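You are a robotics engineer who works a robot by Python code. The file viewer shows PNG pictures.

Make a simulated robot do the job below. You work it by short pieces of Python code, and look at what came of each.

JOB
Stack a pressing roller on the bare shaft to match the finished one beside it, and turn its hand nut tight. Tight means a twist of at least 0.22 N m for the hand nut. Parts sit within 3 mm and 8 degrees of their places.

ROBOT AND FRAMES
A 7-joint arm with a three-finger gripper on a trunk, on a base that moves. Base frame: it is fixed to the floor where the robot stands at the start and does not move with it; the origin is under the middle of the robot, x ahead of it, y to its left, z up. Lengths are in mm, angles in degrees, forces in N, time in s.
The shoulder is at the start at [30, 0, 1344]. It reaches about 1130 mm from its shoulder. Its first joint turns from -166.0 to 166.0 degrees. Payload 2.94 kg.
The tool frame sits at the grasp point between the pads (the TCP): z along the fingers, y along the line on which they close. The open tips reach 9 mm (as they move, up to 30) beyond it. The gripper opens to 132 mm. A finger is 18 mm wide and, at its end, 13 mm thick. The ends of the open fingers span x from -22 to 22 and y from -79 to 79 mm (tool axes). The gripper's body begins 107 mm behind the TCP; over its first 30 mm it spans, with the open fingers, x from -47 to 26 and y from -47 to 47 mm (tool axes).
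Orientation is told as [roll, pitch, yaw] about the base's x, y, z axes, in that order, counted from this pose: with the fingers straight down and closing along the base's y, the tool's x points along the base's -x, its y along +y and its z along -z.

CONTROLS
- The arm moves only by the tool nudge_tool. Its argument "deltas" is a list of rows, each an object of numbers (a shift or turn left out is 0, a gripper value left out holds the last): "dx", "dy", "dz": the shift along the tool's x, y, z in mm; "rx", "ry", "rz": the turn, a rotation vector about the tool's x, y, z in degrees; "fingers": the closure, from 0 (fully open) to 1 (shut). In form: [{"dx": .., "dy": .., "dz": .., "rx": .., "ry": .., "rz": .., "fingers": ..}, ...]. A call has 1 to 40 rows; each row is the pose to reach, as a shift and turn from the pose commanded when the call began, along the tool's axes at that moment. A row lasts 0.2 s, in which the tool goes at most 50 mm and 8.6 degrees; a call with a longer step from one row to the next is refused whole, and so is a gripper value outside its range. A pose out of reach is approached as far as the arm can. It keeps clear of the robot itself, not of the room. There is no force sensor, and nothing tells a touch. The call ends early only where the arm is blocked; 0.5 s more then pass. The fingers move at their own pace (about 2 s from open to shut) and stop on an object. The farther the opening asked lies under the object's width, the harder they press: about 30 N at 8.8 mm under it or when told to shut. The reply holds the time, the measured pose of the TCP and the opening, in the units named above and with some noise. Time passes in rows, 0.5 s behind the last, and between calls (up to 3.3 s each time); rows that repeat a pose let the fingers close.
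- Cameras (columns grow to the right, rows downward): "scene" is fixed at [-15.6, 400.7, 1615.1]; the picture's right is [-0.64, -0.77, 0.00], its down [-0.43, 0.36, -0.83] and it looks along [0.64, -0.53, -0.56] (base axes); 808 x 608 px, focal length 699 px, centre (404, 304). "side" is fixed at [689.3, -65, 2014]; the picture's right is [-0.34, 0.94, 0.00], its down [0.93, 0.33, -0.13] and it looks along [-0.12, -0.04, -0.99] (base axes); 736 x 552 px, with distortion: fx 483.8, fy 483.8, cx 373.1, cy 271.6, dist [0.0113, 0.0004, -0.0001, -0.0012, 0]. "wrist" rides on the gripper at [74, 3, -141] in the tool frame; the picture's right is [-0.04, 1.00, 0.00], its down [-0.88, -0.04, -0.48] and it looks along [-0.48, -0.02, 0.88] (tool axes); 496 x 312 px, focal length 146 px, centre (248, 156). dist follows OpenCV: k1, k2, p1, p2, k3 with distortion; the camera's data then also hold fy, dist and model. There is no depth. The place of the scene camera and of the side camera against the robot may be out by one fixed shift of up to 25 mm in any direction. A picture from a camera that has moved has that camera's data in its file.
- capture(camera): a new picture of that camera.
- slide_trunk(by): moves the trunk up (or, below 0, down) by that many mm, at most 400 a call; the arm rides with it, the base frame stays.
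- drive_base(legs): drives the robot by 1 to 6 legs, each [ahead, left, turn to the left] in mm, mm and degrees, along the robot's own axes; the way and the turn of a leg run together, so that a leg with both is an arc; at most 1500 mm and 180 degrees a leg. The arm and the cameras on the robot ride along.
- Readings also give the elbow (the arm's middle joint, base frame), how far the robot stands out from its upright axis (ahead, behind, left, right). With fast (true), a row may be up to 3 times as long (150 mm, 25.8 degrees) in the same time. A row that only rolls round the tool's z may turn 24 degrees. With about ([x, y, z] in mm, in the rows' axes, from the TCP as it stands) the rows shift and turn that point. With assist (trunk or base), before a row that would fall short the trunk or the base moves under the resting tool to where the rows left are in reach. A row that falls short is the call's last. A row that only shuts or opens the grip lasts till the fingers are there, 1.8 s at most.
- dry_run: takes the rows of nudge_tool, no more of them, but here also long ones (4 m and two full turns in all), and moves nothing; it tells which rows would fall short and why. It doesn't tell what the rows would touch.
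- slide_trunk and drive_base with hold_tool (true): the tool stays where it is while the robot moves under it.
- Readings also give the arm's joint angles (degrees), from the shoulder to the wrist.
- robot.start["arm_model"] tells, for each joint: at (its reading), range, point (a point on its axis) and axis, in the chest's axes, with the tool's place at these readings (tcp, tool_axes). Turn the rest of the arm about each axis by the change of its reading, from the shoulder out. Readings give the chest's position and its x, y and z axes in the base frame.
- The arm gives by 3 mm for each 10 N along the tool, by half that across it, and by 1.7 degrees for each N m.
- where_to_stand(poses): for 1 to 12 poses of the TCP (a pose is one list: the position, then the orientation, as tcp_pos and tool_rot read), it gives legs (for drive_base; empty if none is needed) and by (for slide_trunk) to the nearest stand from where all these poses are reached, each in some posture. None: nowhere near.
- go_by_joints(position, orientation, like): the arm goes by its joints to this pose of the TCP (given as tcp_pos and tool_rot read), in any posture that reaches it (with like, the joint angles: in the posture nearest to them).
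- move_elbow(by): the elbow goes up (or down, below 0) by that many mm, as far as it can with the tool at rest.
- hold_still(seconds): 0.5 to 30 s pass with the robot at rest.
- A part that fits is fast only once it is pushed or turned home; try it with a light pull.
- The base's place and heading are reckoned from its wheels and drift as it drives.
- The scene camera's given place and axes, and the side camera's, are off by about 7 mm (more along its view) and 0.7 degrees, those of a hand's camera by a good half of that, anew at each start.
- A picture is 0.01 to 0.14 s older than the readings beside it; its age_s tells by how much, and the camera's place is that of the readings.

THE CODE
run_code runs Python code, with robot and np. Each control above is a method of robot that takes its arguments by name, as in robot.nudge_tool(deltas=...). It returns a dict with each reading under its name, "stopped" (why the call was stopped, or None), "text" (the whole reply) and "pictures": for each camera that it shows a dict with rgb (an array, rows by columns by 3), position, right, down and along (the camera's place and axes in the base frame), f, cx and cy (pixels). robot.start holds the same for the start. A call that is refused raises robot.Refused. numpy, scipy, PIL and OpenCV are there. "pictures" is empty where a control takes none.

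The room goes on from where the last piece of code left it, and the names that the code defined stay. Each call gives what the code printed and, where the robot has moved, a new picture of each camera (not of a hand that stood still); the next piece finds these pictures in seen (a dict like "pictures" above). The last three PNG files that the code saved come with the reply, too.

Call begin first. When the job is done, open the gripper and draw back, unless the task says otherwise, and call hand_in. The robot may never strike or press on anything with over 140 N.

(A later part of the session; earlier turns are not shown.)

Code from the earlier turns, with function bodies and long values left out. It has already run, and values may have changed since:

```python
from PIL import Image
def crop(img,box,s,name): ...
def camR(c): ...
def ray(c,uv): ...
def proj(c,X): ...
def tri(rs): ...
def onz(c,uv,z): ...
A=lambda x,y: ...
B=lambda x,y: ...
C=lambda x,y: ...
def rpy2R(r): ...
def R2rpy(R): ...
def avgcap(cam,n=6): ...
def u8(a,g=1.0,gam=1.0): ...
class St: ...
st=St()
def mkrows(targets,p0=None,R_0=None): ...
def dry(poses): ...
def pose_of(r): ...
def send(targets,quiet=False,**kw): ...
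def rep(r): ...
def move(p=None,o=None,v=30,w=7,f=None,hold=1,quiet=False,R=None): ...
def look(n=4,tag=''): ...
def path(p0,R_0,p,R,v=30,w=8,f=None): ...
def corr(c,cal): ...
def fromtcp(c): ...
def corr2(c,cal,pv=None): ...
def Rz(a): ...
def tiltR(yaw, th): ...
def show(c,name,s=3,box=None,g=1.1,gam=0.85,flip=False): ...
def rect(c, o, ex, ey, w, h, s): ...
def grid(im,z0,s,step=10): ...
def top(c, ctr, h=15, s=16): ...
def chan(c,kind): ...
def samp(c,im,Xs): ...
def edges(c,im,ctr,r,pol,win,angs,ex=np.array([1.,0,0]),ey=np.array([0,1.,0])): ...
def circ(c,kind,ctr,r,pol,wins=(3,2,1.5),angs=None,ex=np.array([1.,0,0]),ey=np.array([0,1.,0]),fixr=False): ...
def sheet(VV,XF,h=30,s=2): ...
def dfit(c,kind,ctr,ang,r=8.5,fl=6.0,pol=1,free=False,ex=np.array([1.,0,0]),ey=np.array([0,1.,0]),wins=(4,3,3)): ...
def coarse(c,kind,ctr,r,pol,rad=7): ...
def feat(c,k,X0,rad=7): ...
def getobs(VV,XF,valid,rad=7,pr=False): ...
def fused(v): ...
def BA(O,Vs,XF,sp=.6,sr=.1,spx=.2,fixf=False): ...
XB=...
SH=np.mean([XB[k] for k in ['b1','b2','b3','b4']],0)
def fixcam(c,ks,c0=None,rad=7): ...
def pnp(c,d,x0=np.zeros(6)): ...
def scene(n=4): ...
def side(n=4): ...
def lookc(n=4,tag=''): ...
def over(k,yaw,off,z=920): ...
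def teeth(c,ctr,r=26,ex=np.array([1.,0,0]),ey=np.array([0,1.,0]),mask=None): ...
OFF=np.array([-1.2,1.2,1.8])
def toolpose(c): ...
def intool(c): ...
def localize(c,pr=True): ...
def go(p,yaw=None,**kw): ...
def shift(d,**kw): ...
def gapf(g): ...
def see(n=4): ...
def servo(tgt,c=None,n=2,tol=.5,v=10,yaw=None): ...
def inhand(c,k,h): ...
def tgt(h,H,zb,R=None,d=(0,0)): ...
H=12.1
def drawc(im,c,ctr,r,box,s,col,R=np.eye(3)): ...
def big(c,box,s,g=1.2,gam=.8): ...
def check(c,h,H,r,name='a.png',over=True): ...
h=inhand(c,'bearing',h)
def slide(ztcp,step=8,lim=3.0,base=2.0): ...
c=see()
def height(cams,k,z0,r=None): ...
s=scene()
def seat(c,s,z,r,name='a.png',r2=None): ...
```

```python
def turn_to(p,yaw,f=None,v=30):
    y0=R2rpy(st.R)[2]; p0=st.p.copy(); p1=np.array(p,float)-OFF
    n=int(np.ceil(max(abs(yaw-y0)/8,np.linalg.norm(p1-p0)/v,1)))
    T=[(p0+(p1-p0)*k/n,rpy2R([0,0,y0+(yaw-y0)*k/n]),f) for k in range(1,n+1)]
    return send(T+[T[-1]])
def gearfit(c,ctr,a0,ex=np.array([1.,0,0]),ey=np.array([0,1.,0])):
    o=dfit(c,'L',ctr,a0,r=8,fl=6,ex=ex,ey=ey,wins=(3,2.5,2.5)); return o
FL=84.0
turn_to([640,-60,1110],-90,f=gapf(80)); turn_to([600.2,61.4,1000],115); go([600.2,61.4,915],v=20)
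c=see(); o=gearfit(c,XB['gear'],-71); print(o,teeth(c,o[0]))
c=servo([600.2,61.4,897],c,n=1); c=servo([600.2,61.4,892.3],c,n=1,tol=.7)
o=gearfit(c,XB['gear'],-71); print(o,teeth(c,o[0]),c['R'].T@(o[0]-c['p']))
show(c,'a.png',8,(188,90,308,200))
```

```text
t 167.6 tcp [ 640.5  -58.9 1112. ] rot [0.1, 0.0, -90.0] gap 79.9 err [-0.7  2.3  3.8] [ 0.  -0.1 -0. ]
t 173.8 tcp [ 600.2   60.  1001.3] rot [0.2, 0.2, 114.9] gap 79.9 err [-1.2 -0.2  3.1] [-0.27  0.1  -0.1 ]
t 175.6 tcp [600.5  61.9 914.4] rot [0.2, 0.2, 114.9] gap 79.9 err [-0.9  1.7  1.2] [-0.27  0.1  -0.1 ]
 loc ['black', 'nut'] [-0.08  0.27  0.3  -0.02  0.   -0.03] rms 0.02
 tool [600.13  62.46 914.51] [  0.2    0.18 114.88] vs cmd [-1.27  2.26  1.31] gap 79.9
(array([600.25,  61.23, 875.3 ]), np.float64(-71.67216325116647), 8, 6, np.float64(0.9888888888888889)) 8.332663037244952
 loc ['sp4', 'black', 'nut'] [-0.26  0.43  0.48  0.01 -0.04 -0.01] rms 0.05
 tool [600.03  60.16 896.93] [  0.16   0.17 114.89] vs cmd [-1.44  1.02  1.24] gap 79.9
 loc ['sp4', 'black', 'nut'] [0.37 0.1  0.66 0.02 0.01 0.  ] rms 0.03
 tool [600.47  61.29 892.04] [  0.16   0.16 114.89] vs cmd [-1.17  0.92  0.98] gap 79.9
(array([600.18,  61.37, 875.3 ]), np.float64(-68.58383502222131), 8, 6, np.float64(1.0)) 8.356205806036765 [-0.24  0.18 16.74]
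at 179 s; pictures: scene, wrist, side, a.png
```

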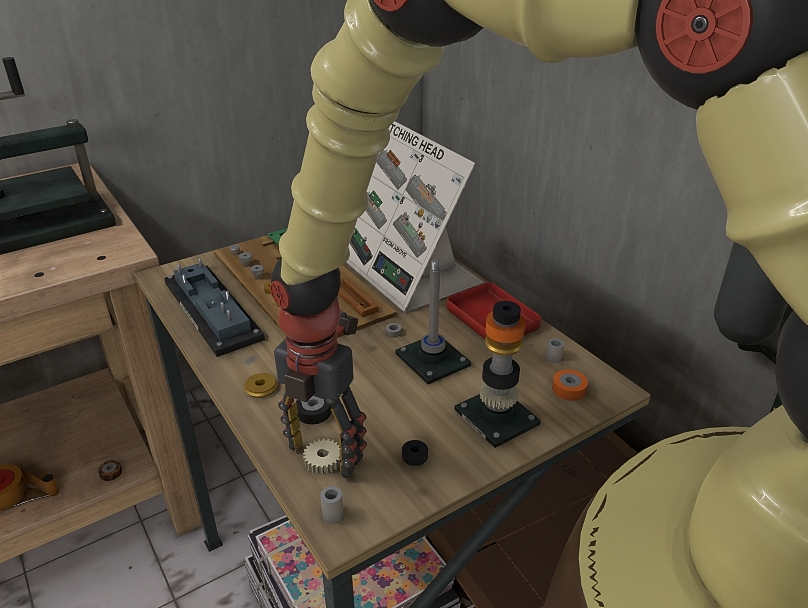

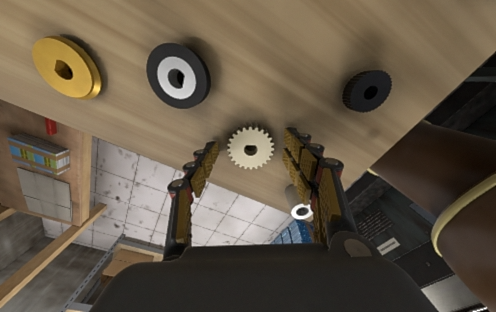

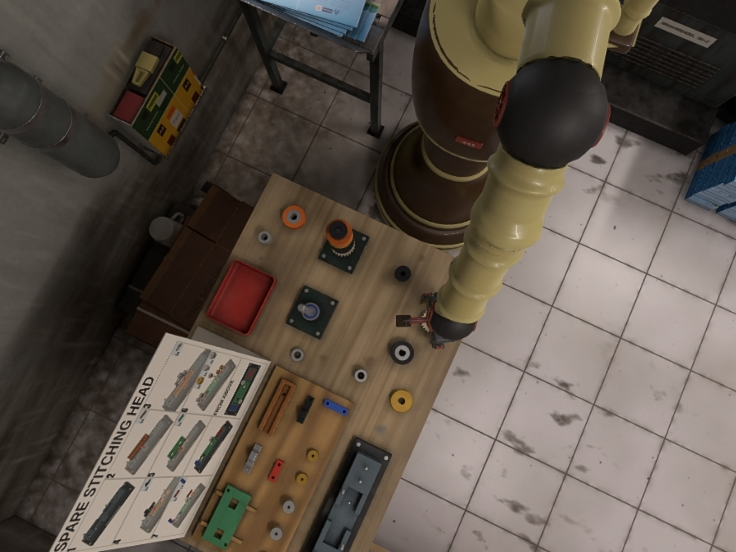

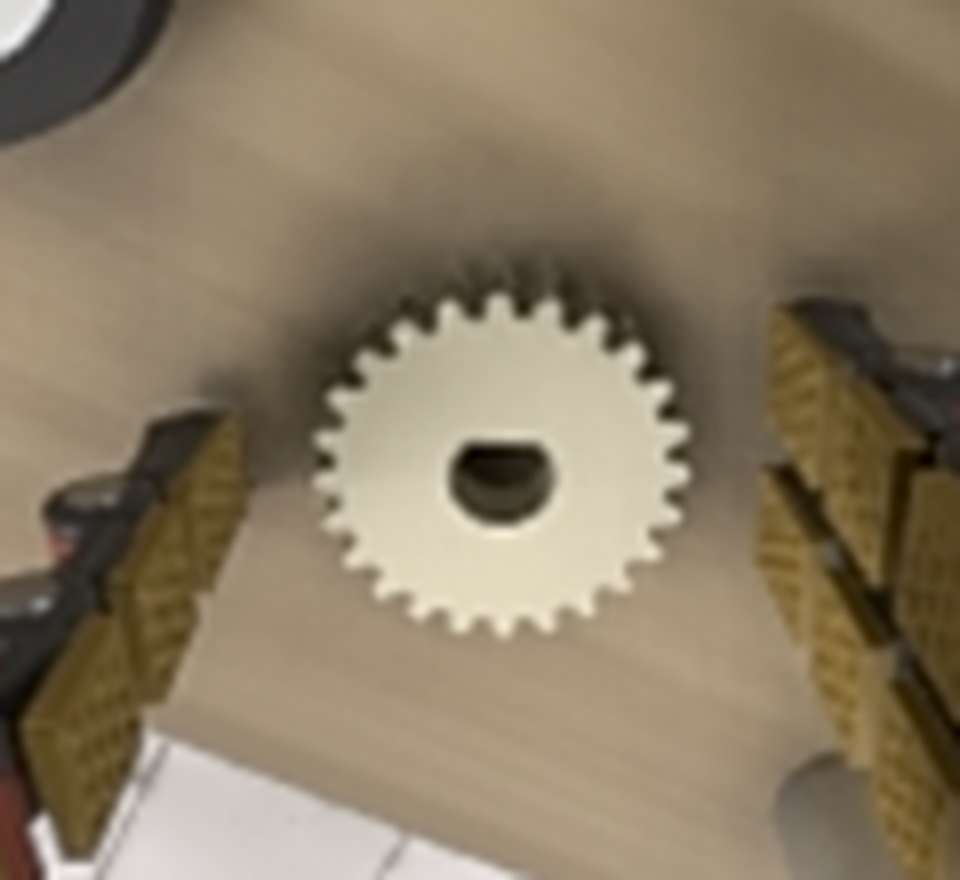

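```python
move(f=gapf(61),hold=1,quiet=True); move(f=gapf(47),hold=3)
c=see(); o=gearfit(c,XB['gear'],-71); h=c['R'].T@(o[0]-c['p']); print(o,teeth(c,o[0]),h)
shift([0,0,30],v=8); c=see(); ci=intool(c)
o=gearfit(ci,h,5); print(o,teeth(ci,o[0])); h=o[0]; H=14.9
show(c,'a.png',8,(188,90,308,200))
```

```text
t 181.3 tcp [599.6  61.3 892.2] rot [-0.1, 0.1, 114.9] gap 55.3 err [-2.04  0.92  1.14] [-0.05 -0.13 -0.1 ]
 loc ['black', 'nut'] [-0.5   0.38 -0.12 -0.01 -0.03  0.  ] rms 0.01
 tool [600.25  61.43 892.63] [ -0.23   0.06 114.89] vs cmd [-1.39  1.06  1.57] gap 55.3
(array([599.93,  61.55, 875.3 ]), np.float64(-68.18792115057678), 8, 6, np.float64(1.0)) 8.35355004738597 [-0.26  0.31 17.33]
t 183.1 tcp [600.   59.7 922.8] rot [-0.1, 0.2, 114.9] gap 55.3 err [-1.64 -0.68  1.74] [-0.14 -0.18 -0.1 ]
 loc ['black', 'nut'] [-0.73  0.77  0.54 -0.05 -0.04 -0.02] rms 0.01
 tool [600.13  61.44 923.02] [ -0.13   0.08 114.87] vs cmd [-1.51  1.07  1.96] gap 55.3
(array([-0.03,  0.31, 17.33]), np.float64(4.452511135597774), 8, 6, np.float64(0.9777777777777777)) 1.6390783050492697
at 184 s; pictures: scene, wrist, side, a.png
```

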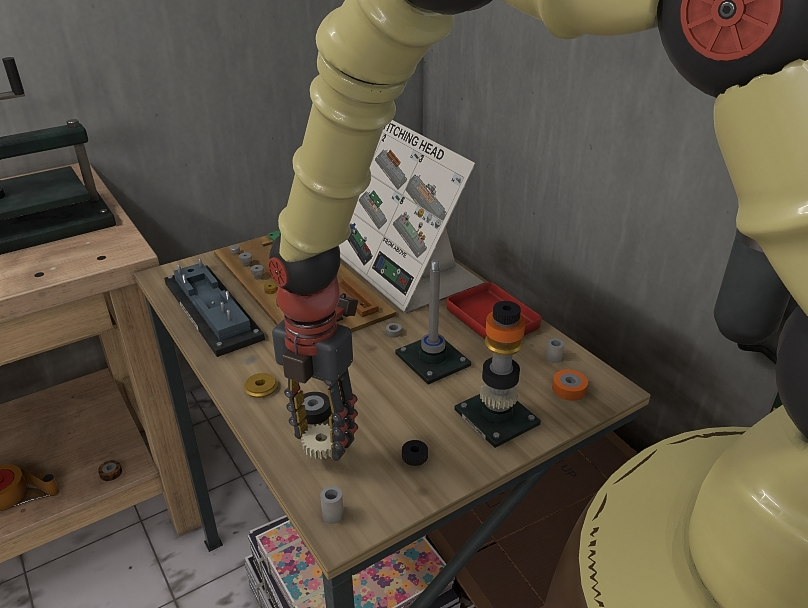

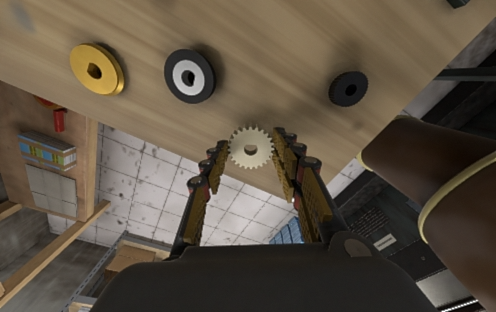

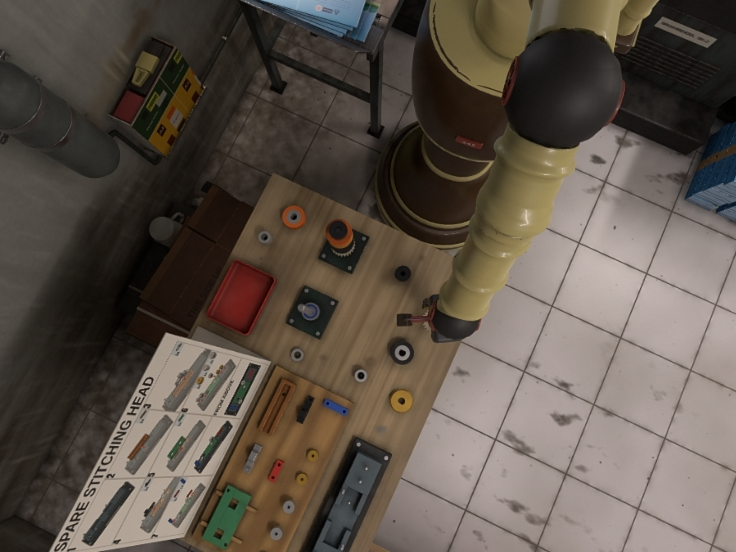

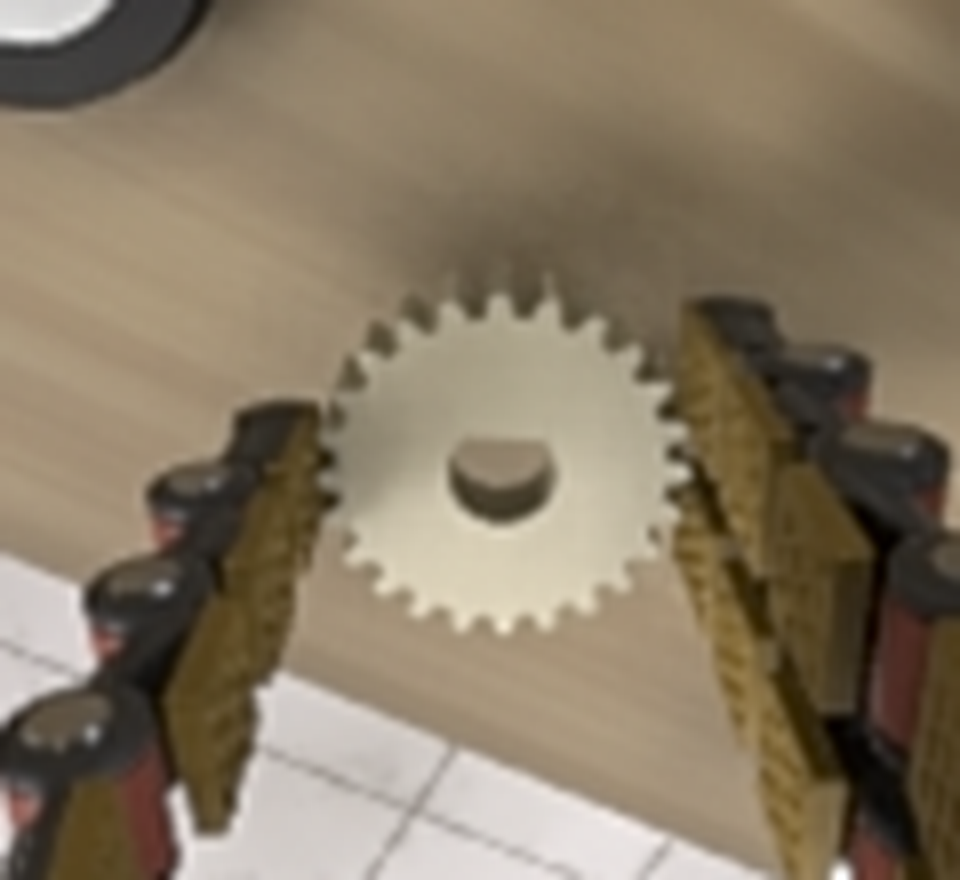

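```python
nf=np.array([np.cos(np.radians(FL)),np.sin(np.radians(FL)),0])
def approach(h,H,yaw,doff,via=None):
    if via is not None: go(via,quiet=True)
    R=rpy2R([0,0,yaw]); t=tgt(h,H,1085,R,nf*doff)
    turn_to([650,-80,1120],yaw); go(t,v=20); c=see()
    e=tgt(h,H,1063,c['R'],nf*doff)-c['p']; shift(e,v=6,quiet=True); c=see()
    pb=c['p']+c['R']@(h+[0,0,H]); print(' bottom',pb,pb[:2]-SH[:2]); return c
c=approach(h,H,-90.3,.8,via=[600,61,1000]); ci=intool(c); o=gearfit(ci,h,5); print(o,teeth(ci,h))
s=check(c,h,H,28)
```

```text
t 191.2 tcp [ 651.2  -79.9 1119.3] rot [-0.2, 0.0, -90.2] gap 55.3 err [0.  1.3 1.1] [0.  0.2 0.1]
t 193.7 tcp [ 673.3 -208.8 1118.8] rot [0.0, -0.2, -90.1] gap 55.3 err [-0.69  2.39  3.37] [-0.2  0.   0.2]
 loc ['b3', 's2', 'sp2', 's1', 'b2', 's4', 'sp1', 'b1', 'nut', 'orange'] [ 0.34  0.59 -0.04 -0.04  0.02 -0.04] rms 0.11
 tool [ 672.85 -208.98 1118.89] [ -0.02  -0.28 -90.14] vs cmd [-1.14  2.21  3.46] gap 55.3
 loc ['b3', 's2', 'sp2', 's1', 'b2', 's4', 'sp1', 'b1', 'nut', 'orange'] [-0.07  0.28  0.04 -0.04 -0.04 -0.02] rms 0.09
 tool [ 673.41 -210.09 1095.25] [ -0.08  -0.27 -90.17] vs cmd [-0.53  1.95  3.48] gap 55.3
 bottom [ 673.68 -210.28 1063.02] [0.66 0.55]
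(array([-0.15,  0.29, 17.33]), np.float64(4.089211168926909), 8, 6, np.float64(1.0)) 1.6257320570854363
 part bottom [ 673.68 -210.28 1063.02] off [0.66 0.55]
at 196 s; pictures: scene, wrist, side, a.png
```

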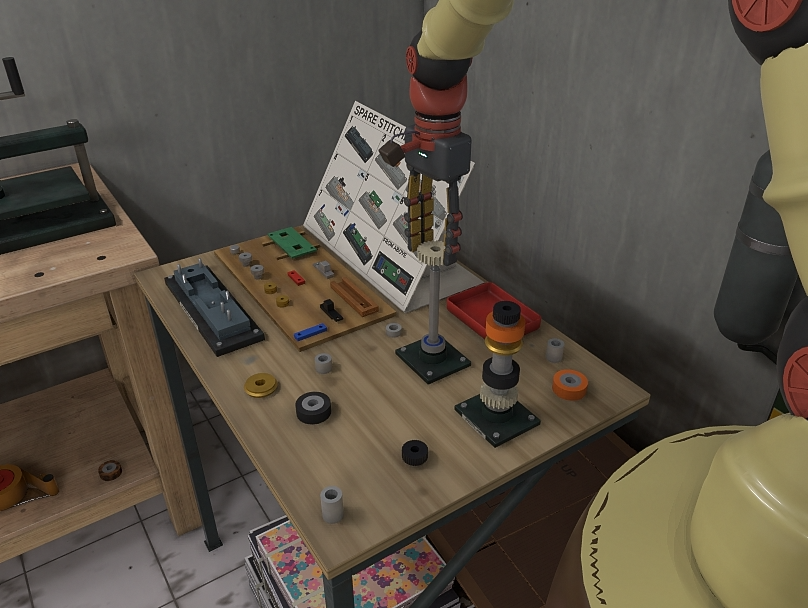

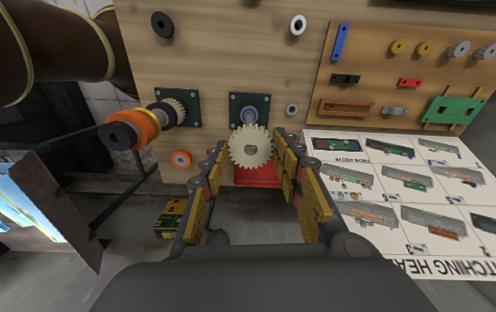

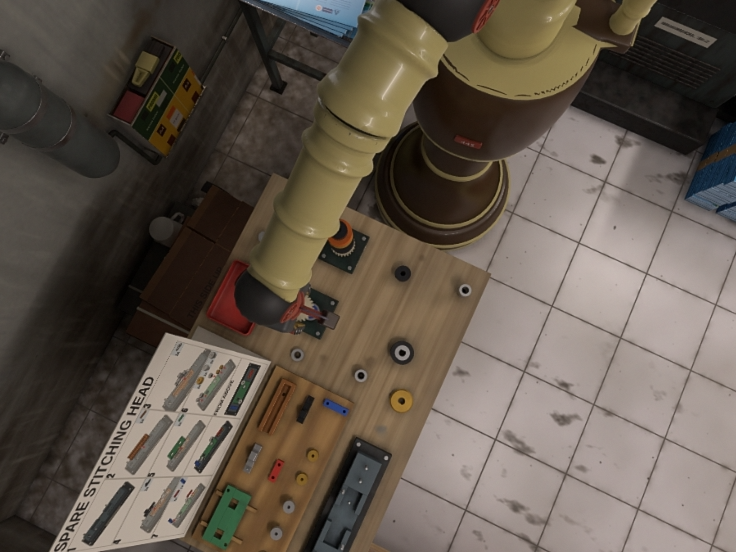

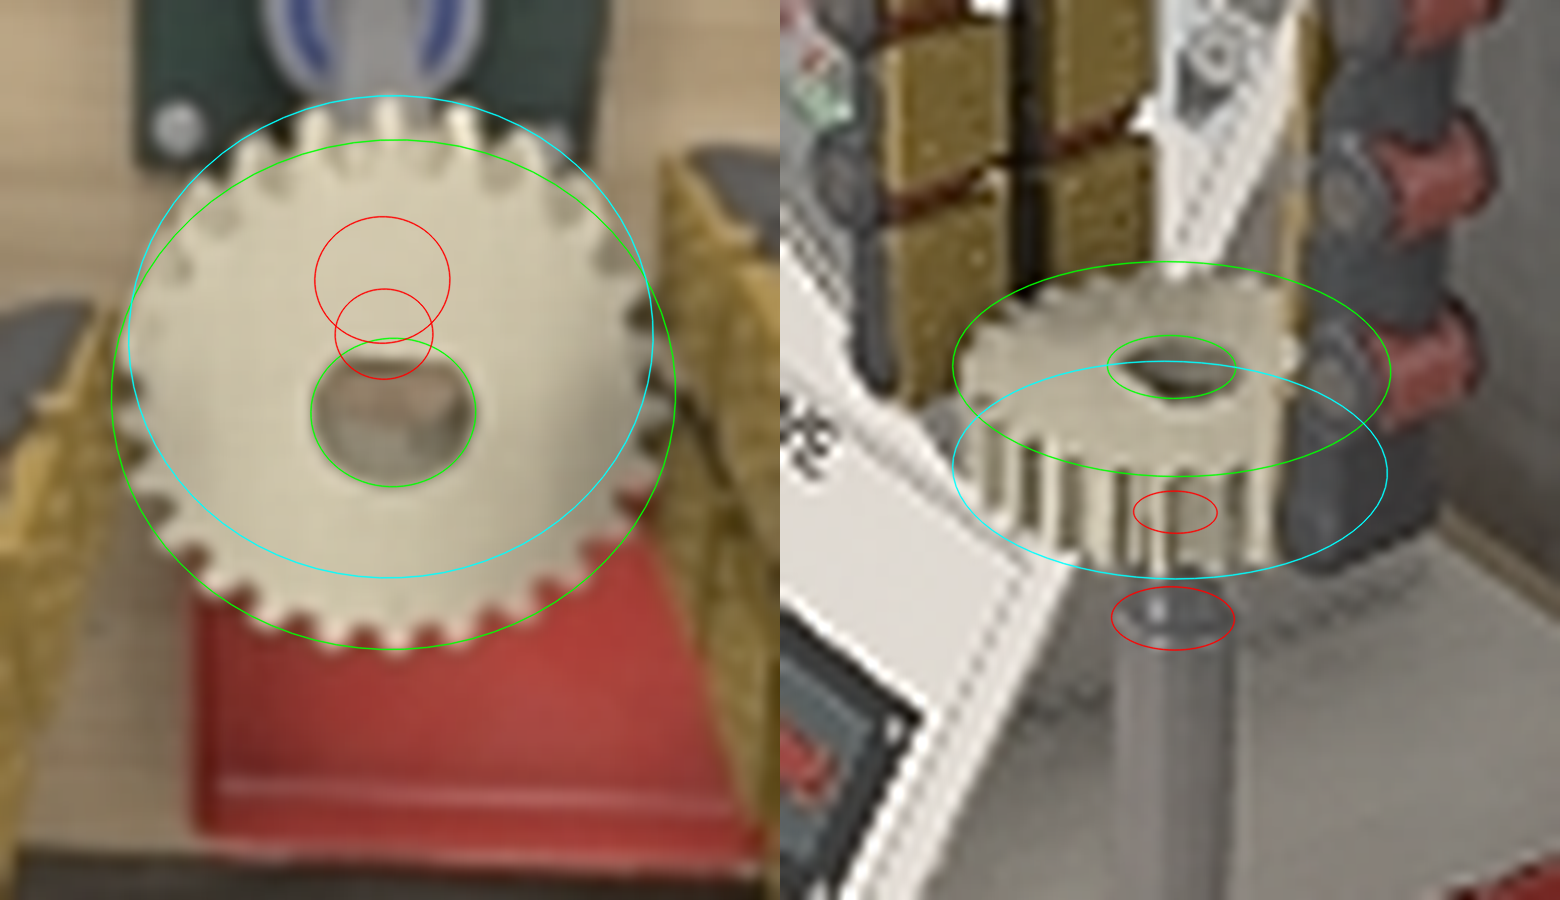

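```python
CMD=np.array([674.45,-211.4])
def cmd_for(h,H,zb,doff=0.,d=(0,0)):
    return np.r_[CMD+nf[:2]*doff+np.array(d),zb-2.0]-st.R@(np.array(h)+[0,0,H])
def state(h,H):
    c=see(); pb=c['p']+c['R']@(h+[0,0,H]); print(' bottom',pb,'off',pb[:2]-SH[:2],'lag',c['p'][2]-st.p[2]-2); c['pb']=pb; return c
h=np.array([-.1,.3,17.33])
move(cmd_for(h,H,1058,.7),v=2,quiet=True); c=state(h,H)
move(cmd_for(h,H,1052,.7),v=1.5,quiet=True); c=state(h,H)
if c['pb'][2]<1054:
    move(cmd_for(h,H,1043,.2),v=2,quiet=True); c=state(h,H)
s=check(c,h,H,28)
```

```text
loc ['b3', 's2', 'sp2', 's1', 'b2', 's4', 'sp1', 'b1', 'nut'] [-0.18  1.39 -0.79 -0.03 -0.1  -0.02] rms 0.1
 tool [ 673.75 -209.63 1091.23] [ -0.12  -0.16 -90.15] vs cmd [-0.47  0.98  3.  ] gap 55.3
 bottom [ 673.99 -209.82 1059.  ] off [0.97 1.01] lag 1.0020260896858417
 loc ['b3', 'sp2', 's1', 'b2', 's4', 'sp1', 'b1', 'nut', 'orange'] [ 0.45  0.23  0.02 -0.02 -0.01  0.02] rms 0.12
 tool [ 672.52 -209.52 1085.44] [  0.02  -0.26 -90.13] vs cmd [-1.7   1.09  3.21] gap 55.3
 bottom [ 672.83 -209.76 1053.22] off [-0.18  1.06] lag 1.2146373775985921
 loc ['b3', 's2', 'sp2', 'b2', 'sp1', 'b1', 'nut', 'orange'] [-0.15  0.22  0.03 -0.03 -0.13 -0.07] rms 0.1
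 tool [ 673.64 -210.4  1075.57] [ -0.16  -0.21 -90.13] vs cmd [-0.53  0.7   2.34] gap 55.3
 bottom [ 673.85 -210.62 1043.34] off [0.83 0.2 ] lag 0.33870973458442677
 part bottom [ 673.85 -210.62 1043.34] off [0.83 0.2 ]
at 201 s; pictures: scene, wrist, side, a.png
```

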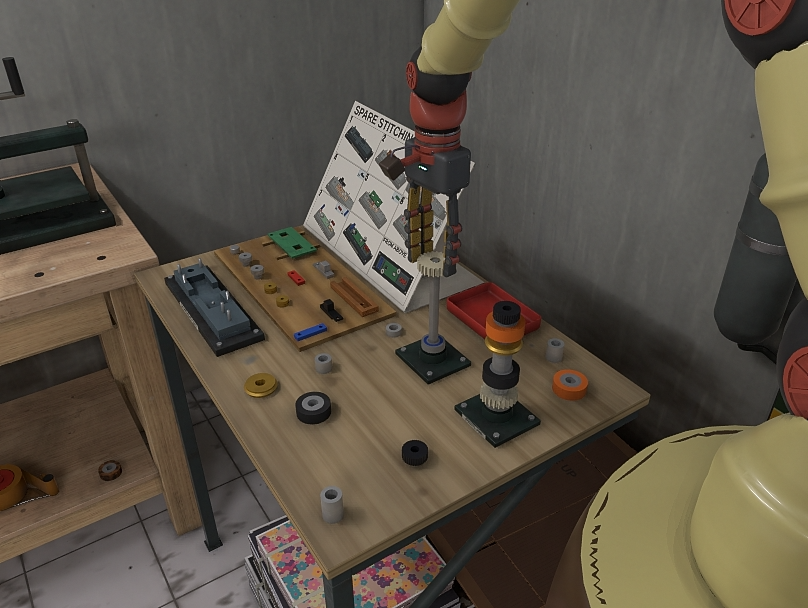

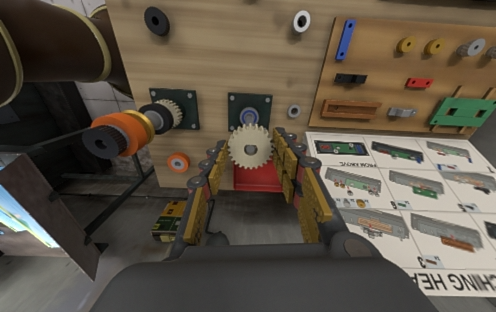

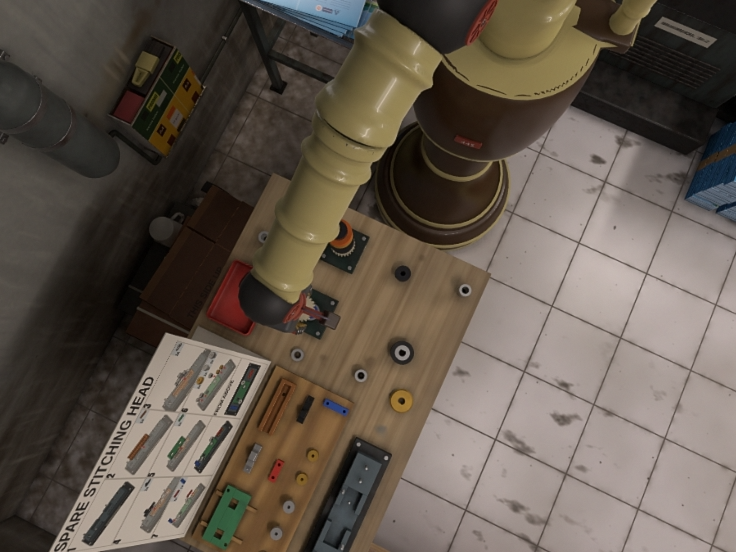

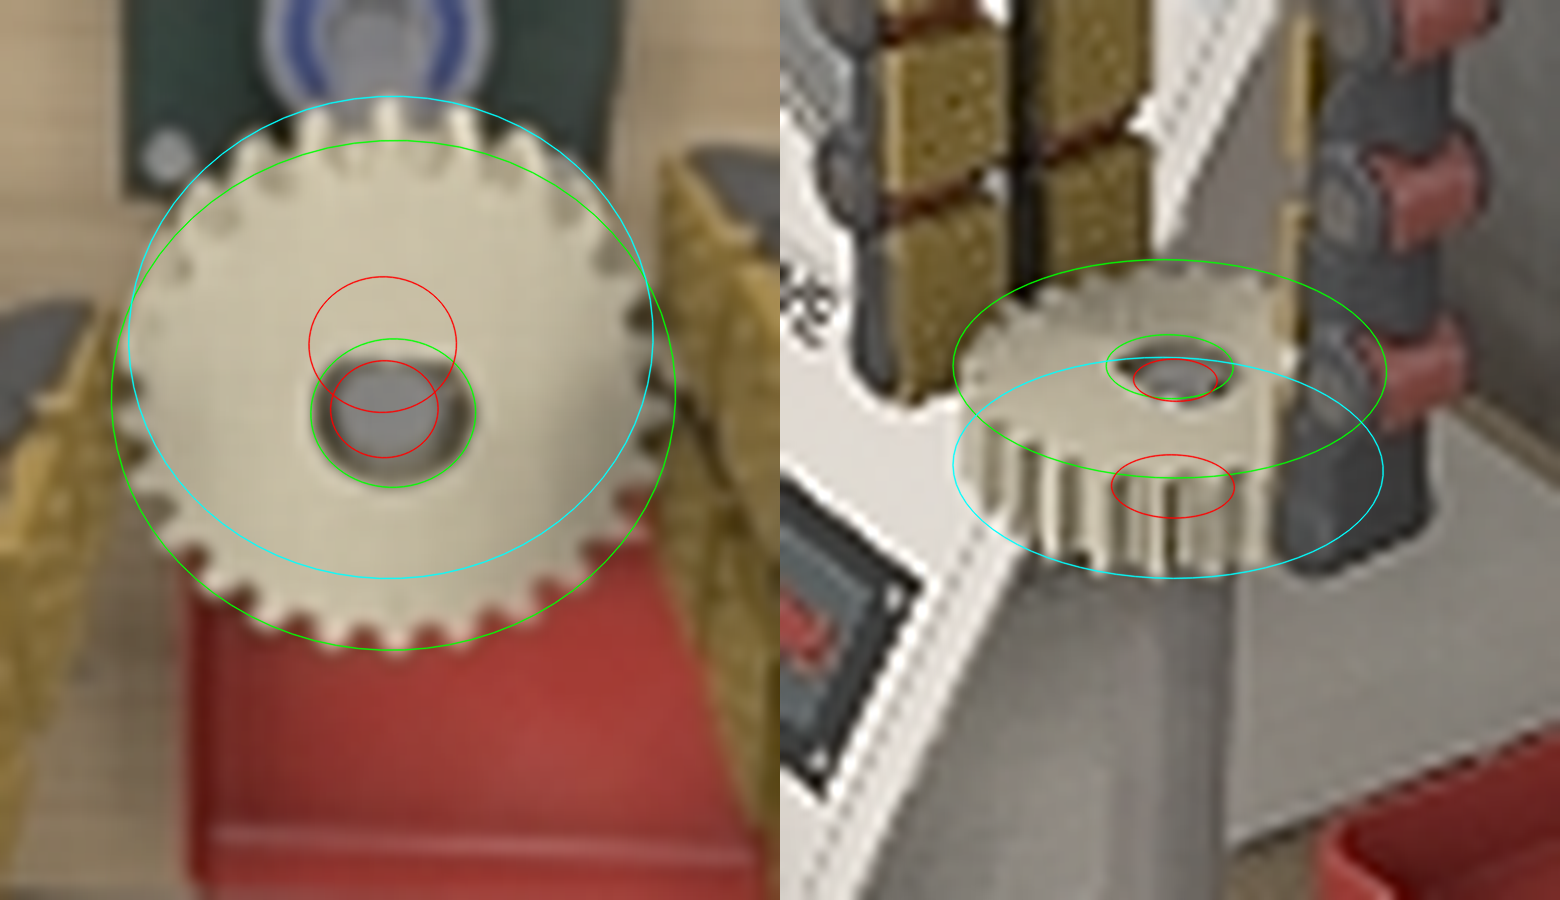

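```python
move(cmd_for(h,H,1042,0,(-.5,0)),v=1,quiet=True); c=state(h,H)
move(cmd_for(h,H,1036.5,0,(-.5,0)),v=1,quiet=True); c=state(h,H)
s=check(c,h,H,28)
```

```text
loc ['b3', 's2', 'sp2', 's1', 's4', 'sp1', 'b1', 'nut', 'orange'] [ 0.32  0.43 -0.22 -0.02 -0.02  0.04] rms 0.12
 tool [ 672.66 -209.91 1074.71] [ -0.    -0.23 -90.16] vs cmd [-0.99  1.39  2.48] gap 55.3
 bottom [ 672.96 -210.14 1042.48] off [-0.05  0.68] lag 0.48297751165637237
 loc ['b3', 's2', 'sp2', 's1', 's4', 'sp1', 'b1', 'nut', 'orange'] [ 0.21  0.03 -0.28 -0.   -0.06 -0.04] rms 0.11
 tool [ 673.14 -210.24 1069.78] [ -0.08  -0.19 -90.15] vs cmd [-0.51  1.06  3.05] gap 55.3
 bottom [ 673.39 -210.45 1037.55] off [0.38 0.37] lag 1.0530414075772114
 part bottom [ 673.39 -210.45 1037.55] off [0.38 0.37]
at 204 s; pictures: scene, wrist, side, a.png
```

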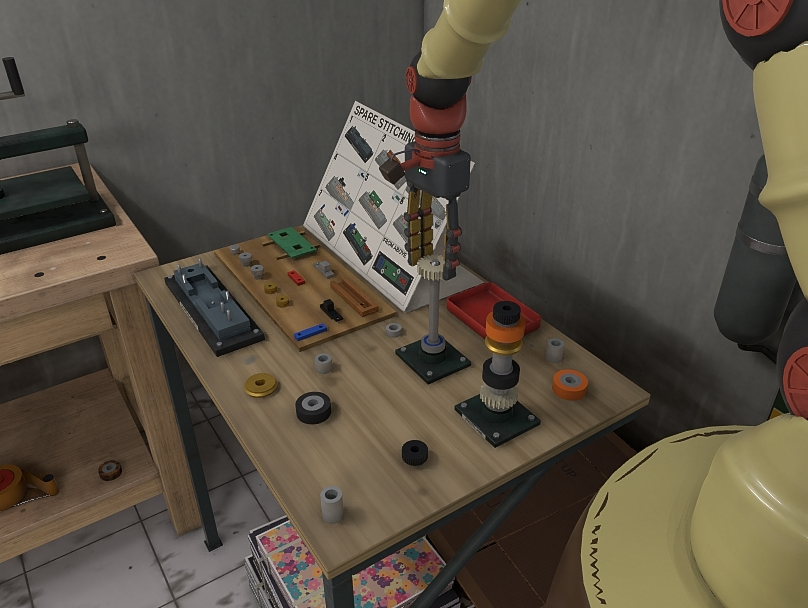

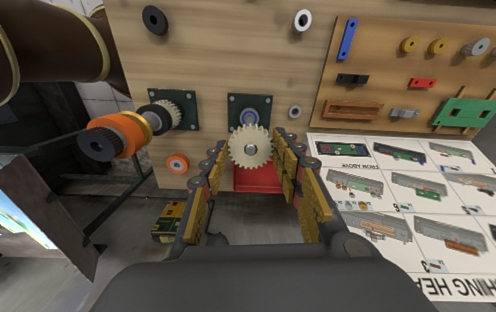

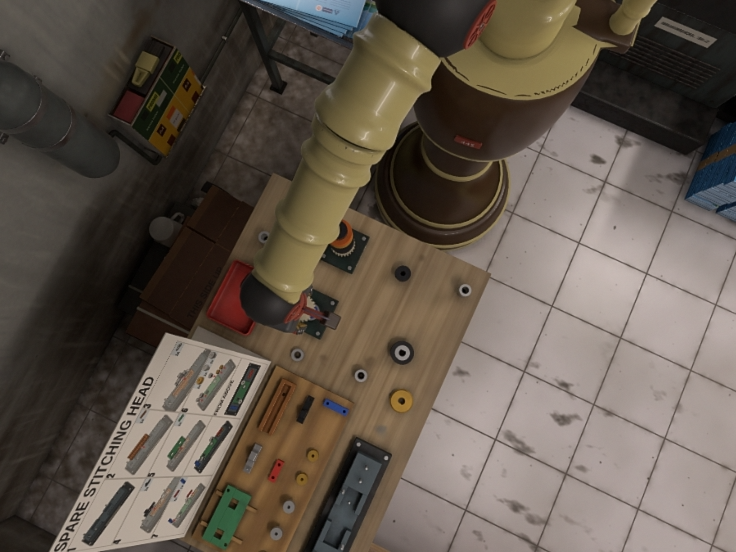

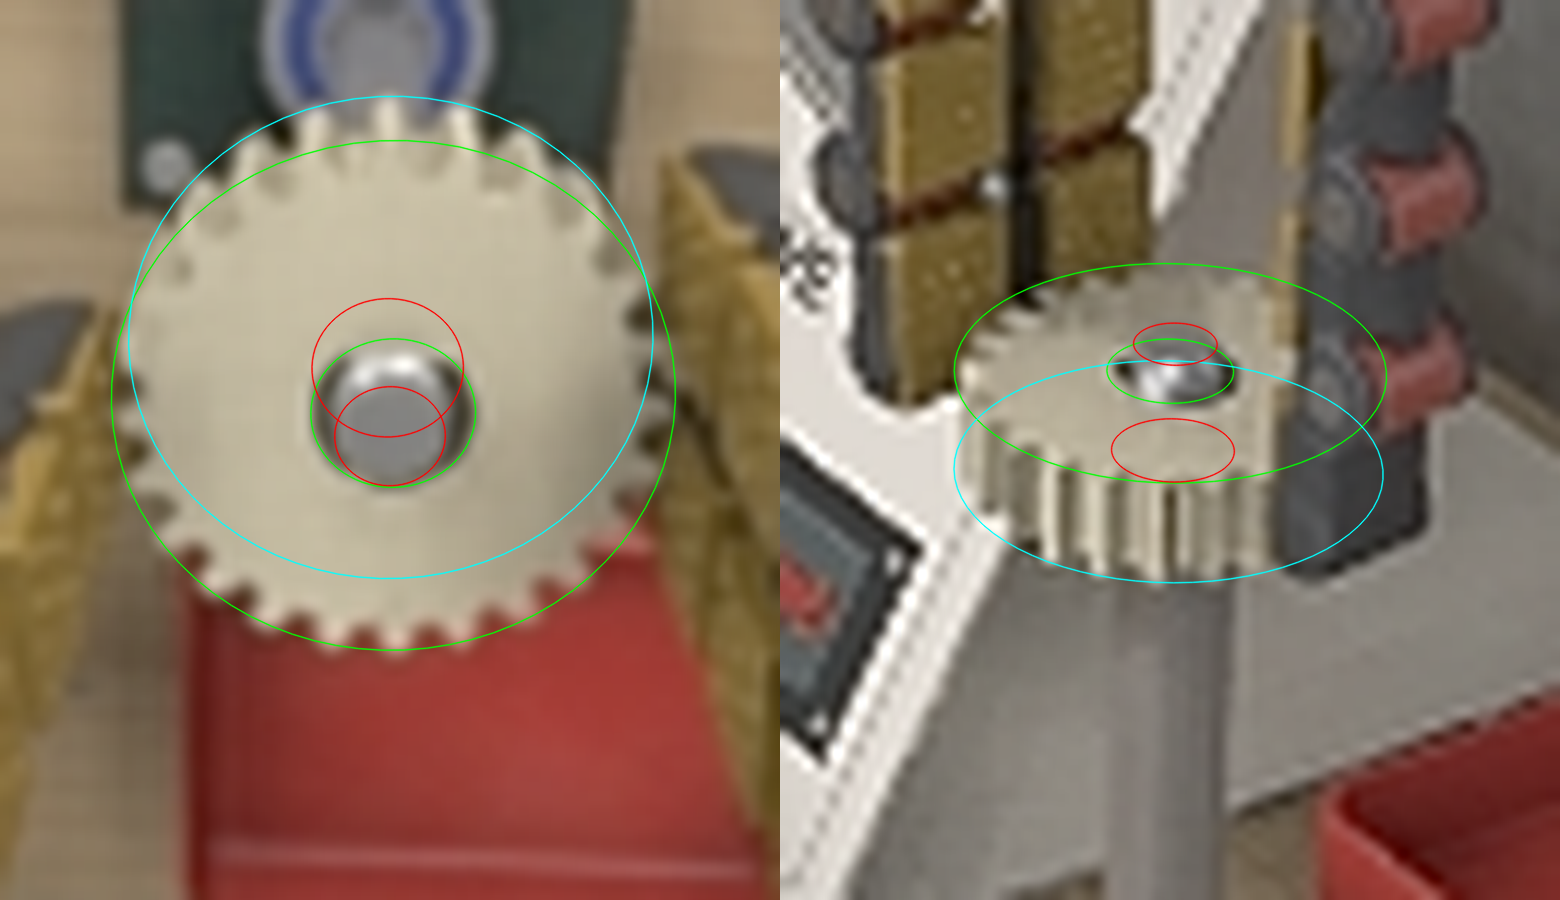

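```python
ok=slide(1057,4) and slide(958,10)
c=state(h,H); print(teeth(intool(c),h)); s=check(c,h,H,28)
```

```text
z 1065.2 err [0.95 1.9  2.47] [-0.1, -0.2, -90.1]
  z 1060.6 err [-0.75  1.2   1.87] [0.0, -0.2, -90.1]
  z 1056.4 err [-0.45  1.4   1.4 ] [-0.1, -0.2, -90.1]
  z 1046.4 err [0.35 0.8  1.4 ] [-0.1, -0.2, -90.1]
  z 1037.1 err [-0.45 -0.    2.1 ] [-0.1, -0.2, -90.1]
  z 1027.1 err [-1.45  0.4   2.1 ] [0.0, -0.2, -90.1]
  z 1015.8 err [-0.75  0.3   0.8 ] [0.1, -0.2, -90.1]
  z 1006.9 err [-0.75  0.1   1.9 ] [-0.1, -0.2, -90.1]
  z 995.3 err [-0.45  0.5   0.3 ] [0.0, -0.2, -90.1]
  z 987.5 err [-0.95  0.4   2.5 ] [0.0, -0.2, -90.1]
  z 976.2 err [0.25 0.6  1.2 ] [0.0, -0.3, -90.1]
  z 966.2 err [-0.35  0.6   1.2 ] [-0.1, -0.2, -90.1]
  z 958.5 err [-1.25  0.4   2.5 ] [0.0, -0.3, -90.1]
 loc ['b3', 's2', 's1', 's4', 'sp1', 'b1', 'orange'] [ 0.35 -0.15 -0.14  0.06  0.    0.  ] rms 0.09
 tool [ 672.9  -210.21  958.12] [ -0.04  -0.16 -90.13] vs cmd [-0.75  1.09  2.12] gap 55.3
 bottom [ 673.17 -210.4   925.89] off [0.16 0.42] lag 0.12465305429964246
1.5904352075605306
 part bottom [ 673.17 -210.4   925.89] off [0.16 0.42]
at 216 s; pictures: scene, wrist, side, a.png
```

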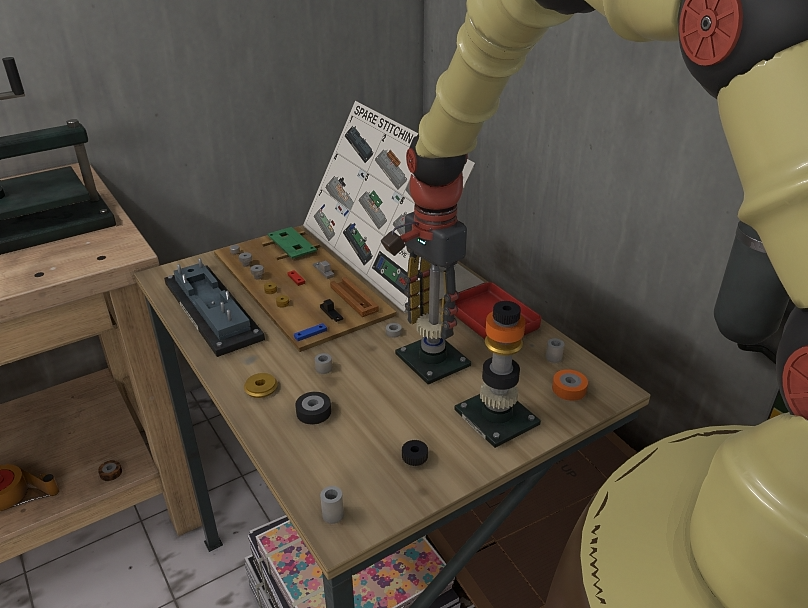

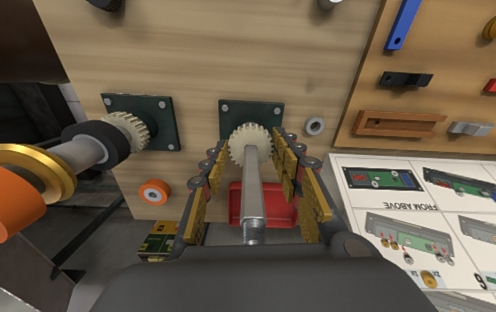

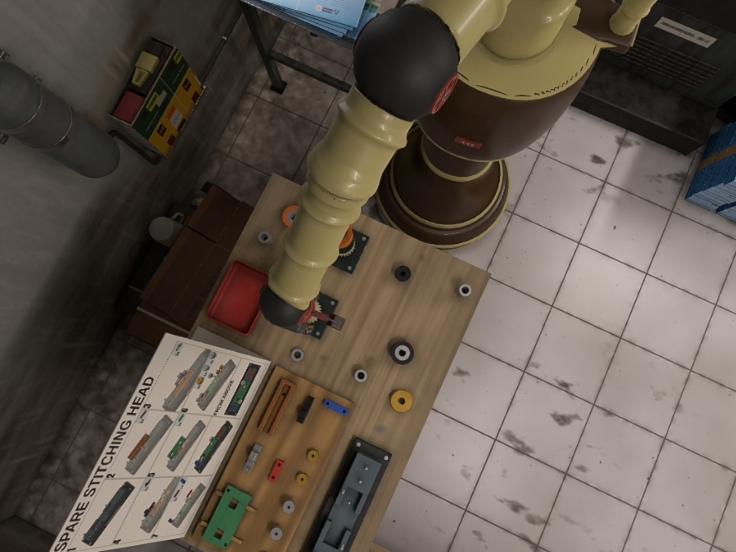

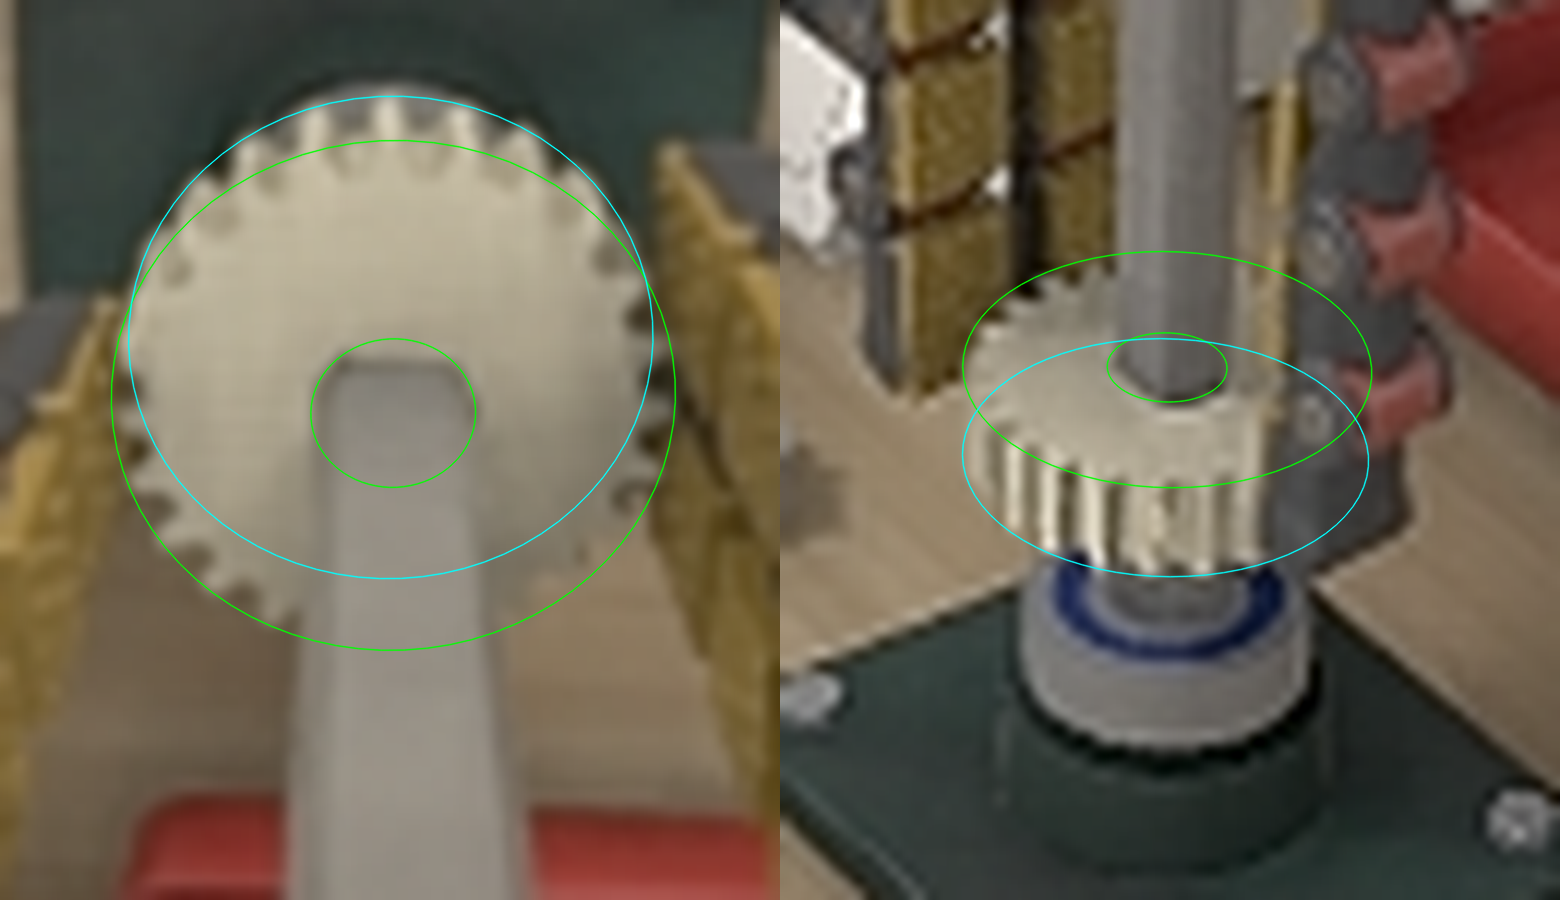

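```python
def release(g,g2=80):
    move(f=gapf(g+3),hold=3,quiet=True); move(f=gapf(g2),hold=2); c=see(); s=scene(); return c,s
c,s=release(55.3); seat(c,s,917,28,'a.png')
def up(): move([st.p[0],st.p[1],1112],v=25,quiet=True)
up()
def pre(k,yaw,g,zp,fit=None):
    x,y=XB[k][:2]
    turn_to([x,y,1000],yaw,f=gapf(g)); go([x,y,max(XB[k][2]+42,zp+15)],v=20,quiet=True); c=see()
    o=(fit or (lambda c:feat(c,k,XB[k],2.1)))(c); print(' part',o); x,y=o[0][:2]
    c=servo([x,y,zp+4],c,n=1); c=servo([x,y,zp],c,n=1,tol=.7)
    o=(fit or (lambda c:feat(c,k,XB[k],2.1)))(c); print(' part',o,'in tool',c['R'].T@(o[0]-c['p'])); return c
go([680,-90,1112],quiet=True)
c=pre('sp2',0,52,901); show(c,'b.png',8,(188,90,308,200))
```

```text
t 218.3 tcp [ 672.7 -211.   958.3] rot [-0.1, -0.1, -90.1] gap 80.1 err [-0.95  0.3   2.3 ] [-0.1  0.1  0.2]
 loc ['b3', 's2', 's1', 'b2', 's4', 'sp1', 'b1', 'b4', 'orange'] [-0.08  0.2  -0.33  0.02 -0.09 -0.04] rms 0.09
 tool [ 672.88 -210.08  958.1 ] [ -0.2   -0.05 -90.13] vs cmd [-0.77  1.22  2.1 ] gap 80.1
t 226.0 tcp [ 773.3  -55.4 1001.6] rot [0.0, -0.1, 0.1] gap 52.5 err [0.29 0.33 3.4 ] [ 0.  -0.1  0.1]
 loc ['b3', 'sp2', 'black', 'sp1', 'b1', 'b4'] [-0.38  0.28 -0.04 -0.11  0.07  0.01] rms 0.13
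 tool [772.78 -54.61 924.85] [ 0.06 -0.26  0.07] vs cmd [-0.23  1.11  2.28] gap 52.5
 part (array([771.85, -54.41, 882.37]), np.float64(7.928278189522807), np.float64(1.0))
 loc ['b3', 'sp2', 'black', 'sp1', 'b4'] [-0.19 -0.7   0.15 -0.01  0.08  0.03] rms 0.13
 tool [771.63 -53.87 904.36] [ 0.06 -0.14  0.09] vs cmd [-0.46  1.66  1.64] gap 52.5
 loc ['b3', 'sp2', 'black', 'sp1', 'b4'] [-0.44 -0.32  0.46 -0.03  0.07  0.01] rms 0.17
 tool [771.88 -54.43 900.64] [ 0.05 -0.16  0.08] vs cmd [-0.43  1.64  1.28] gap 52.5
 part (array([771.84, -54.2 , 882.37]), np.float64(7.974768230708621), np.float64(1.0)) in tool [ 0.09  0.21 18.27]
at 231 s; pictures: scene, wrist, side, a.png, b.png
```

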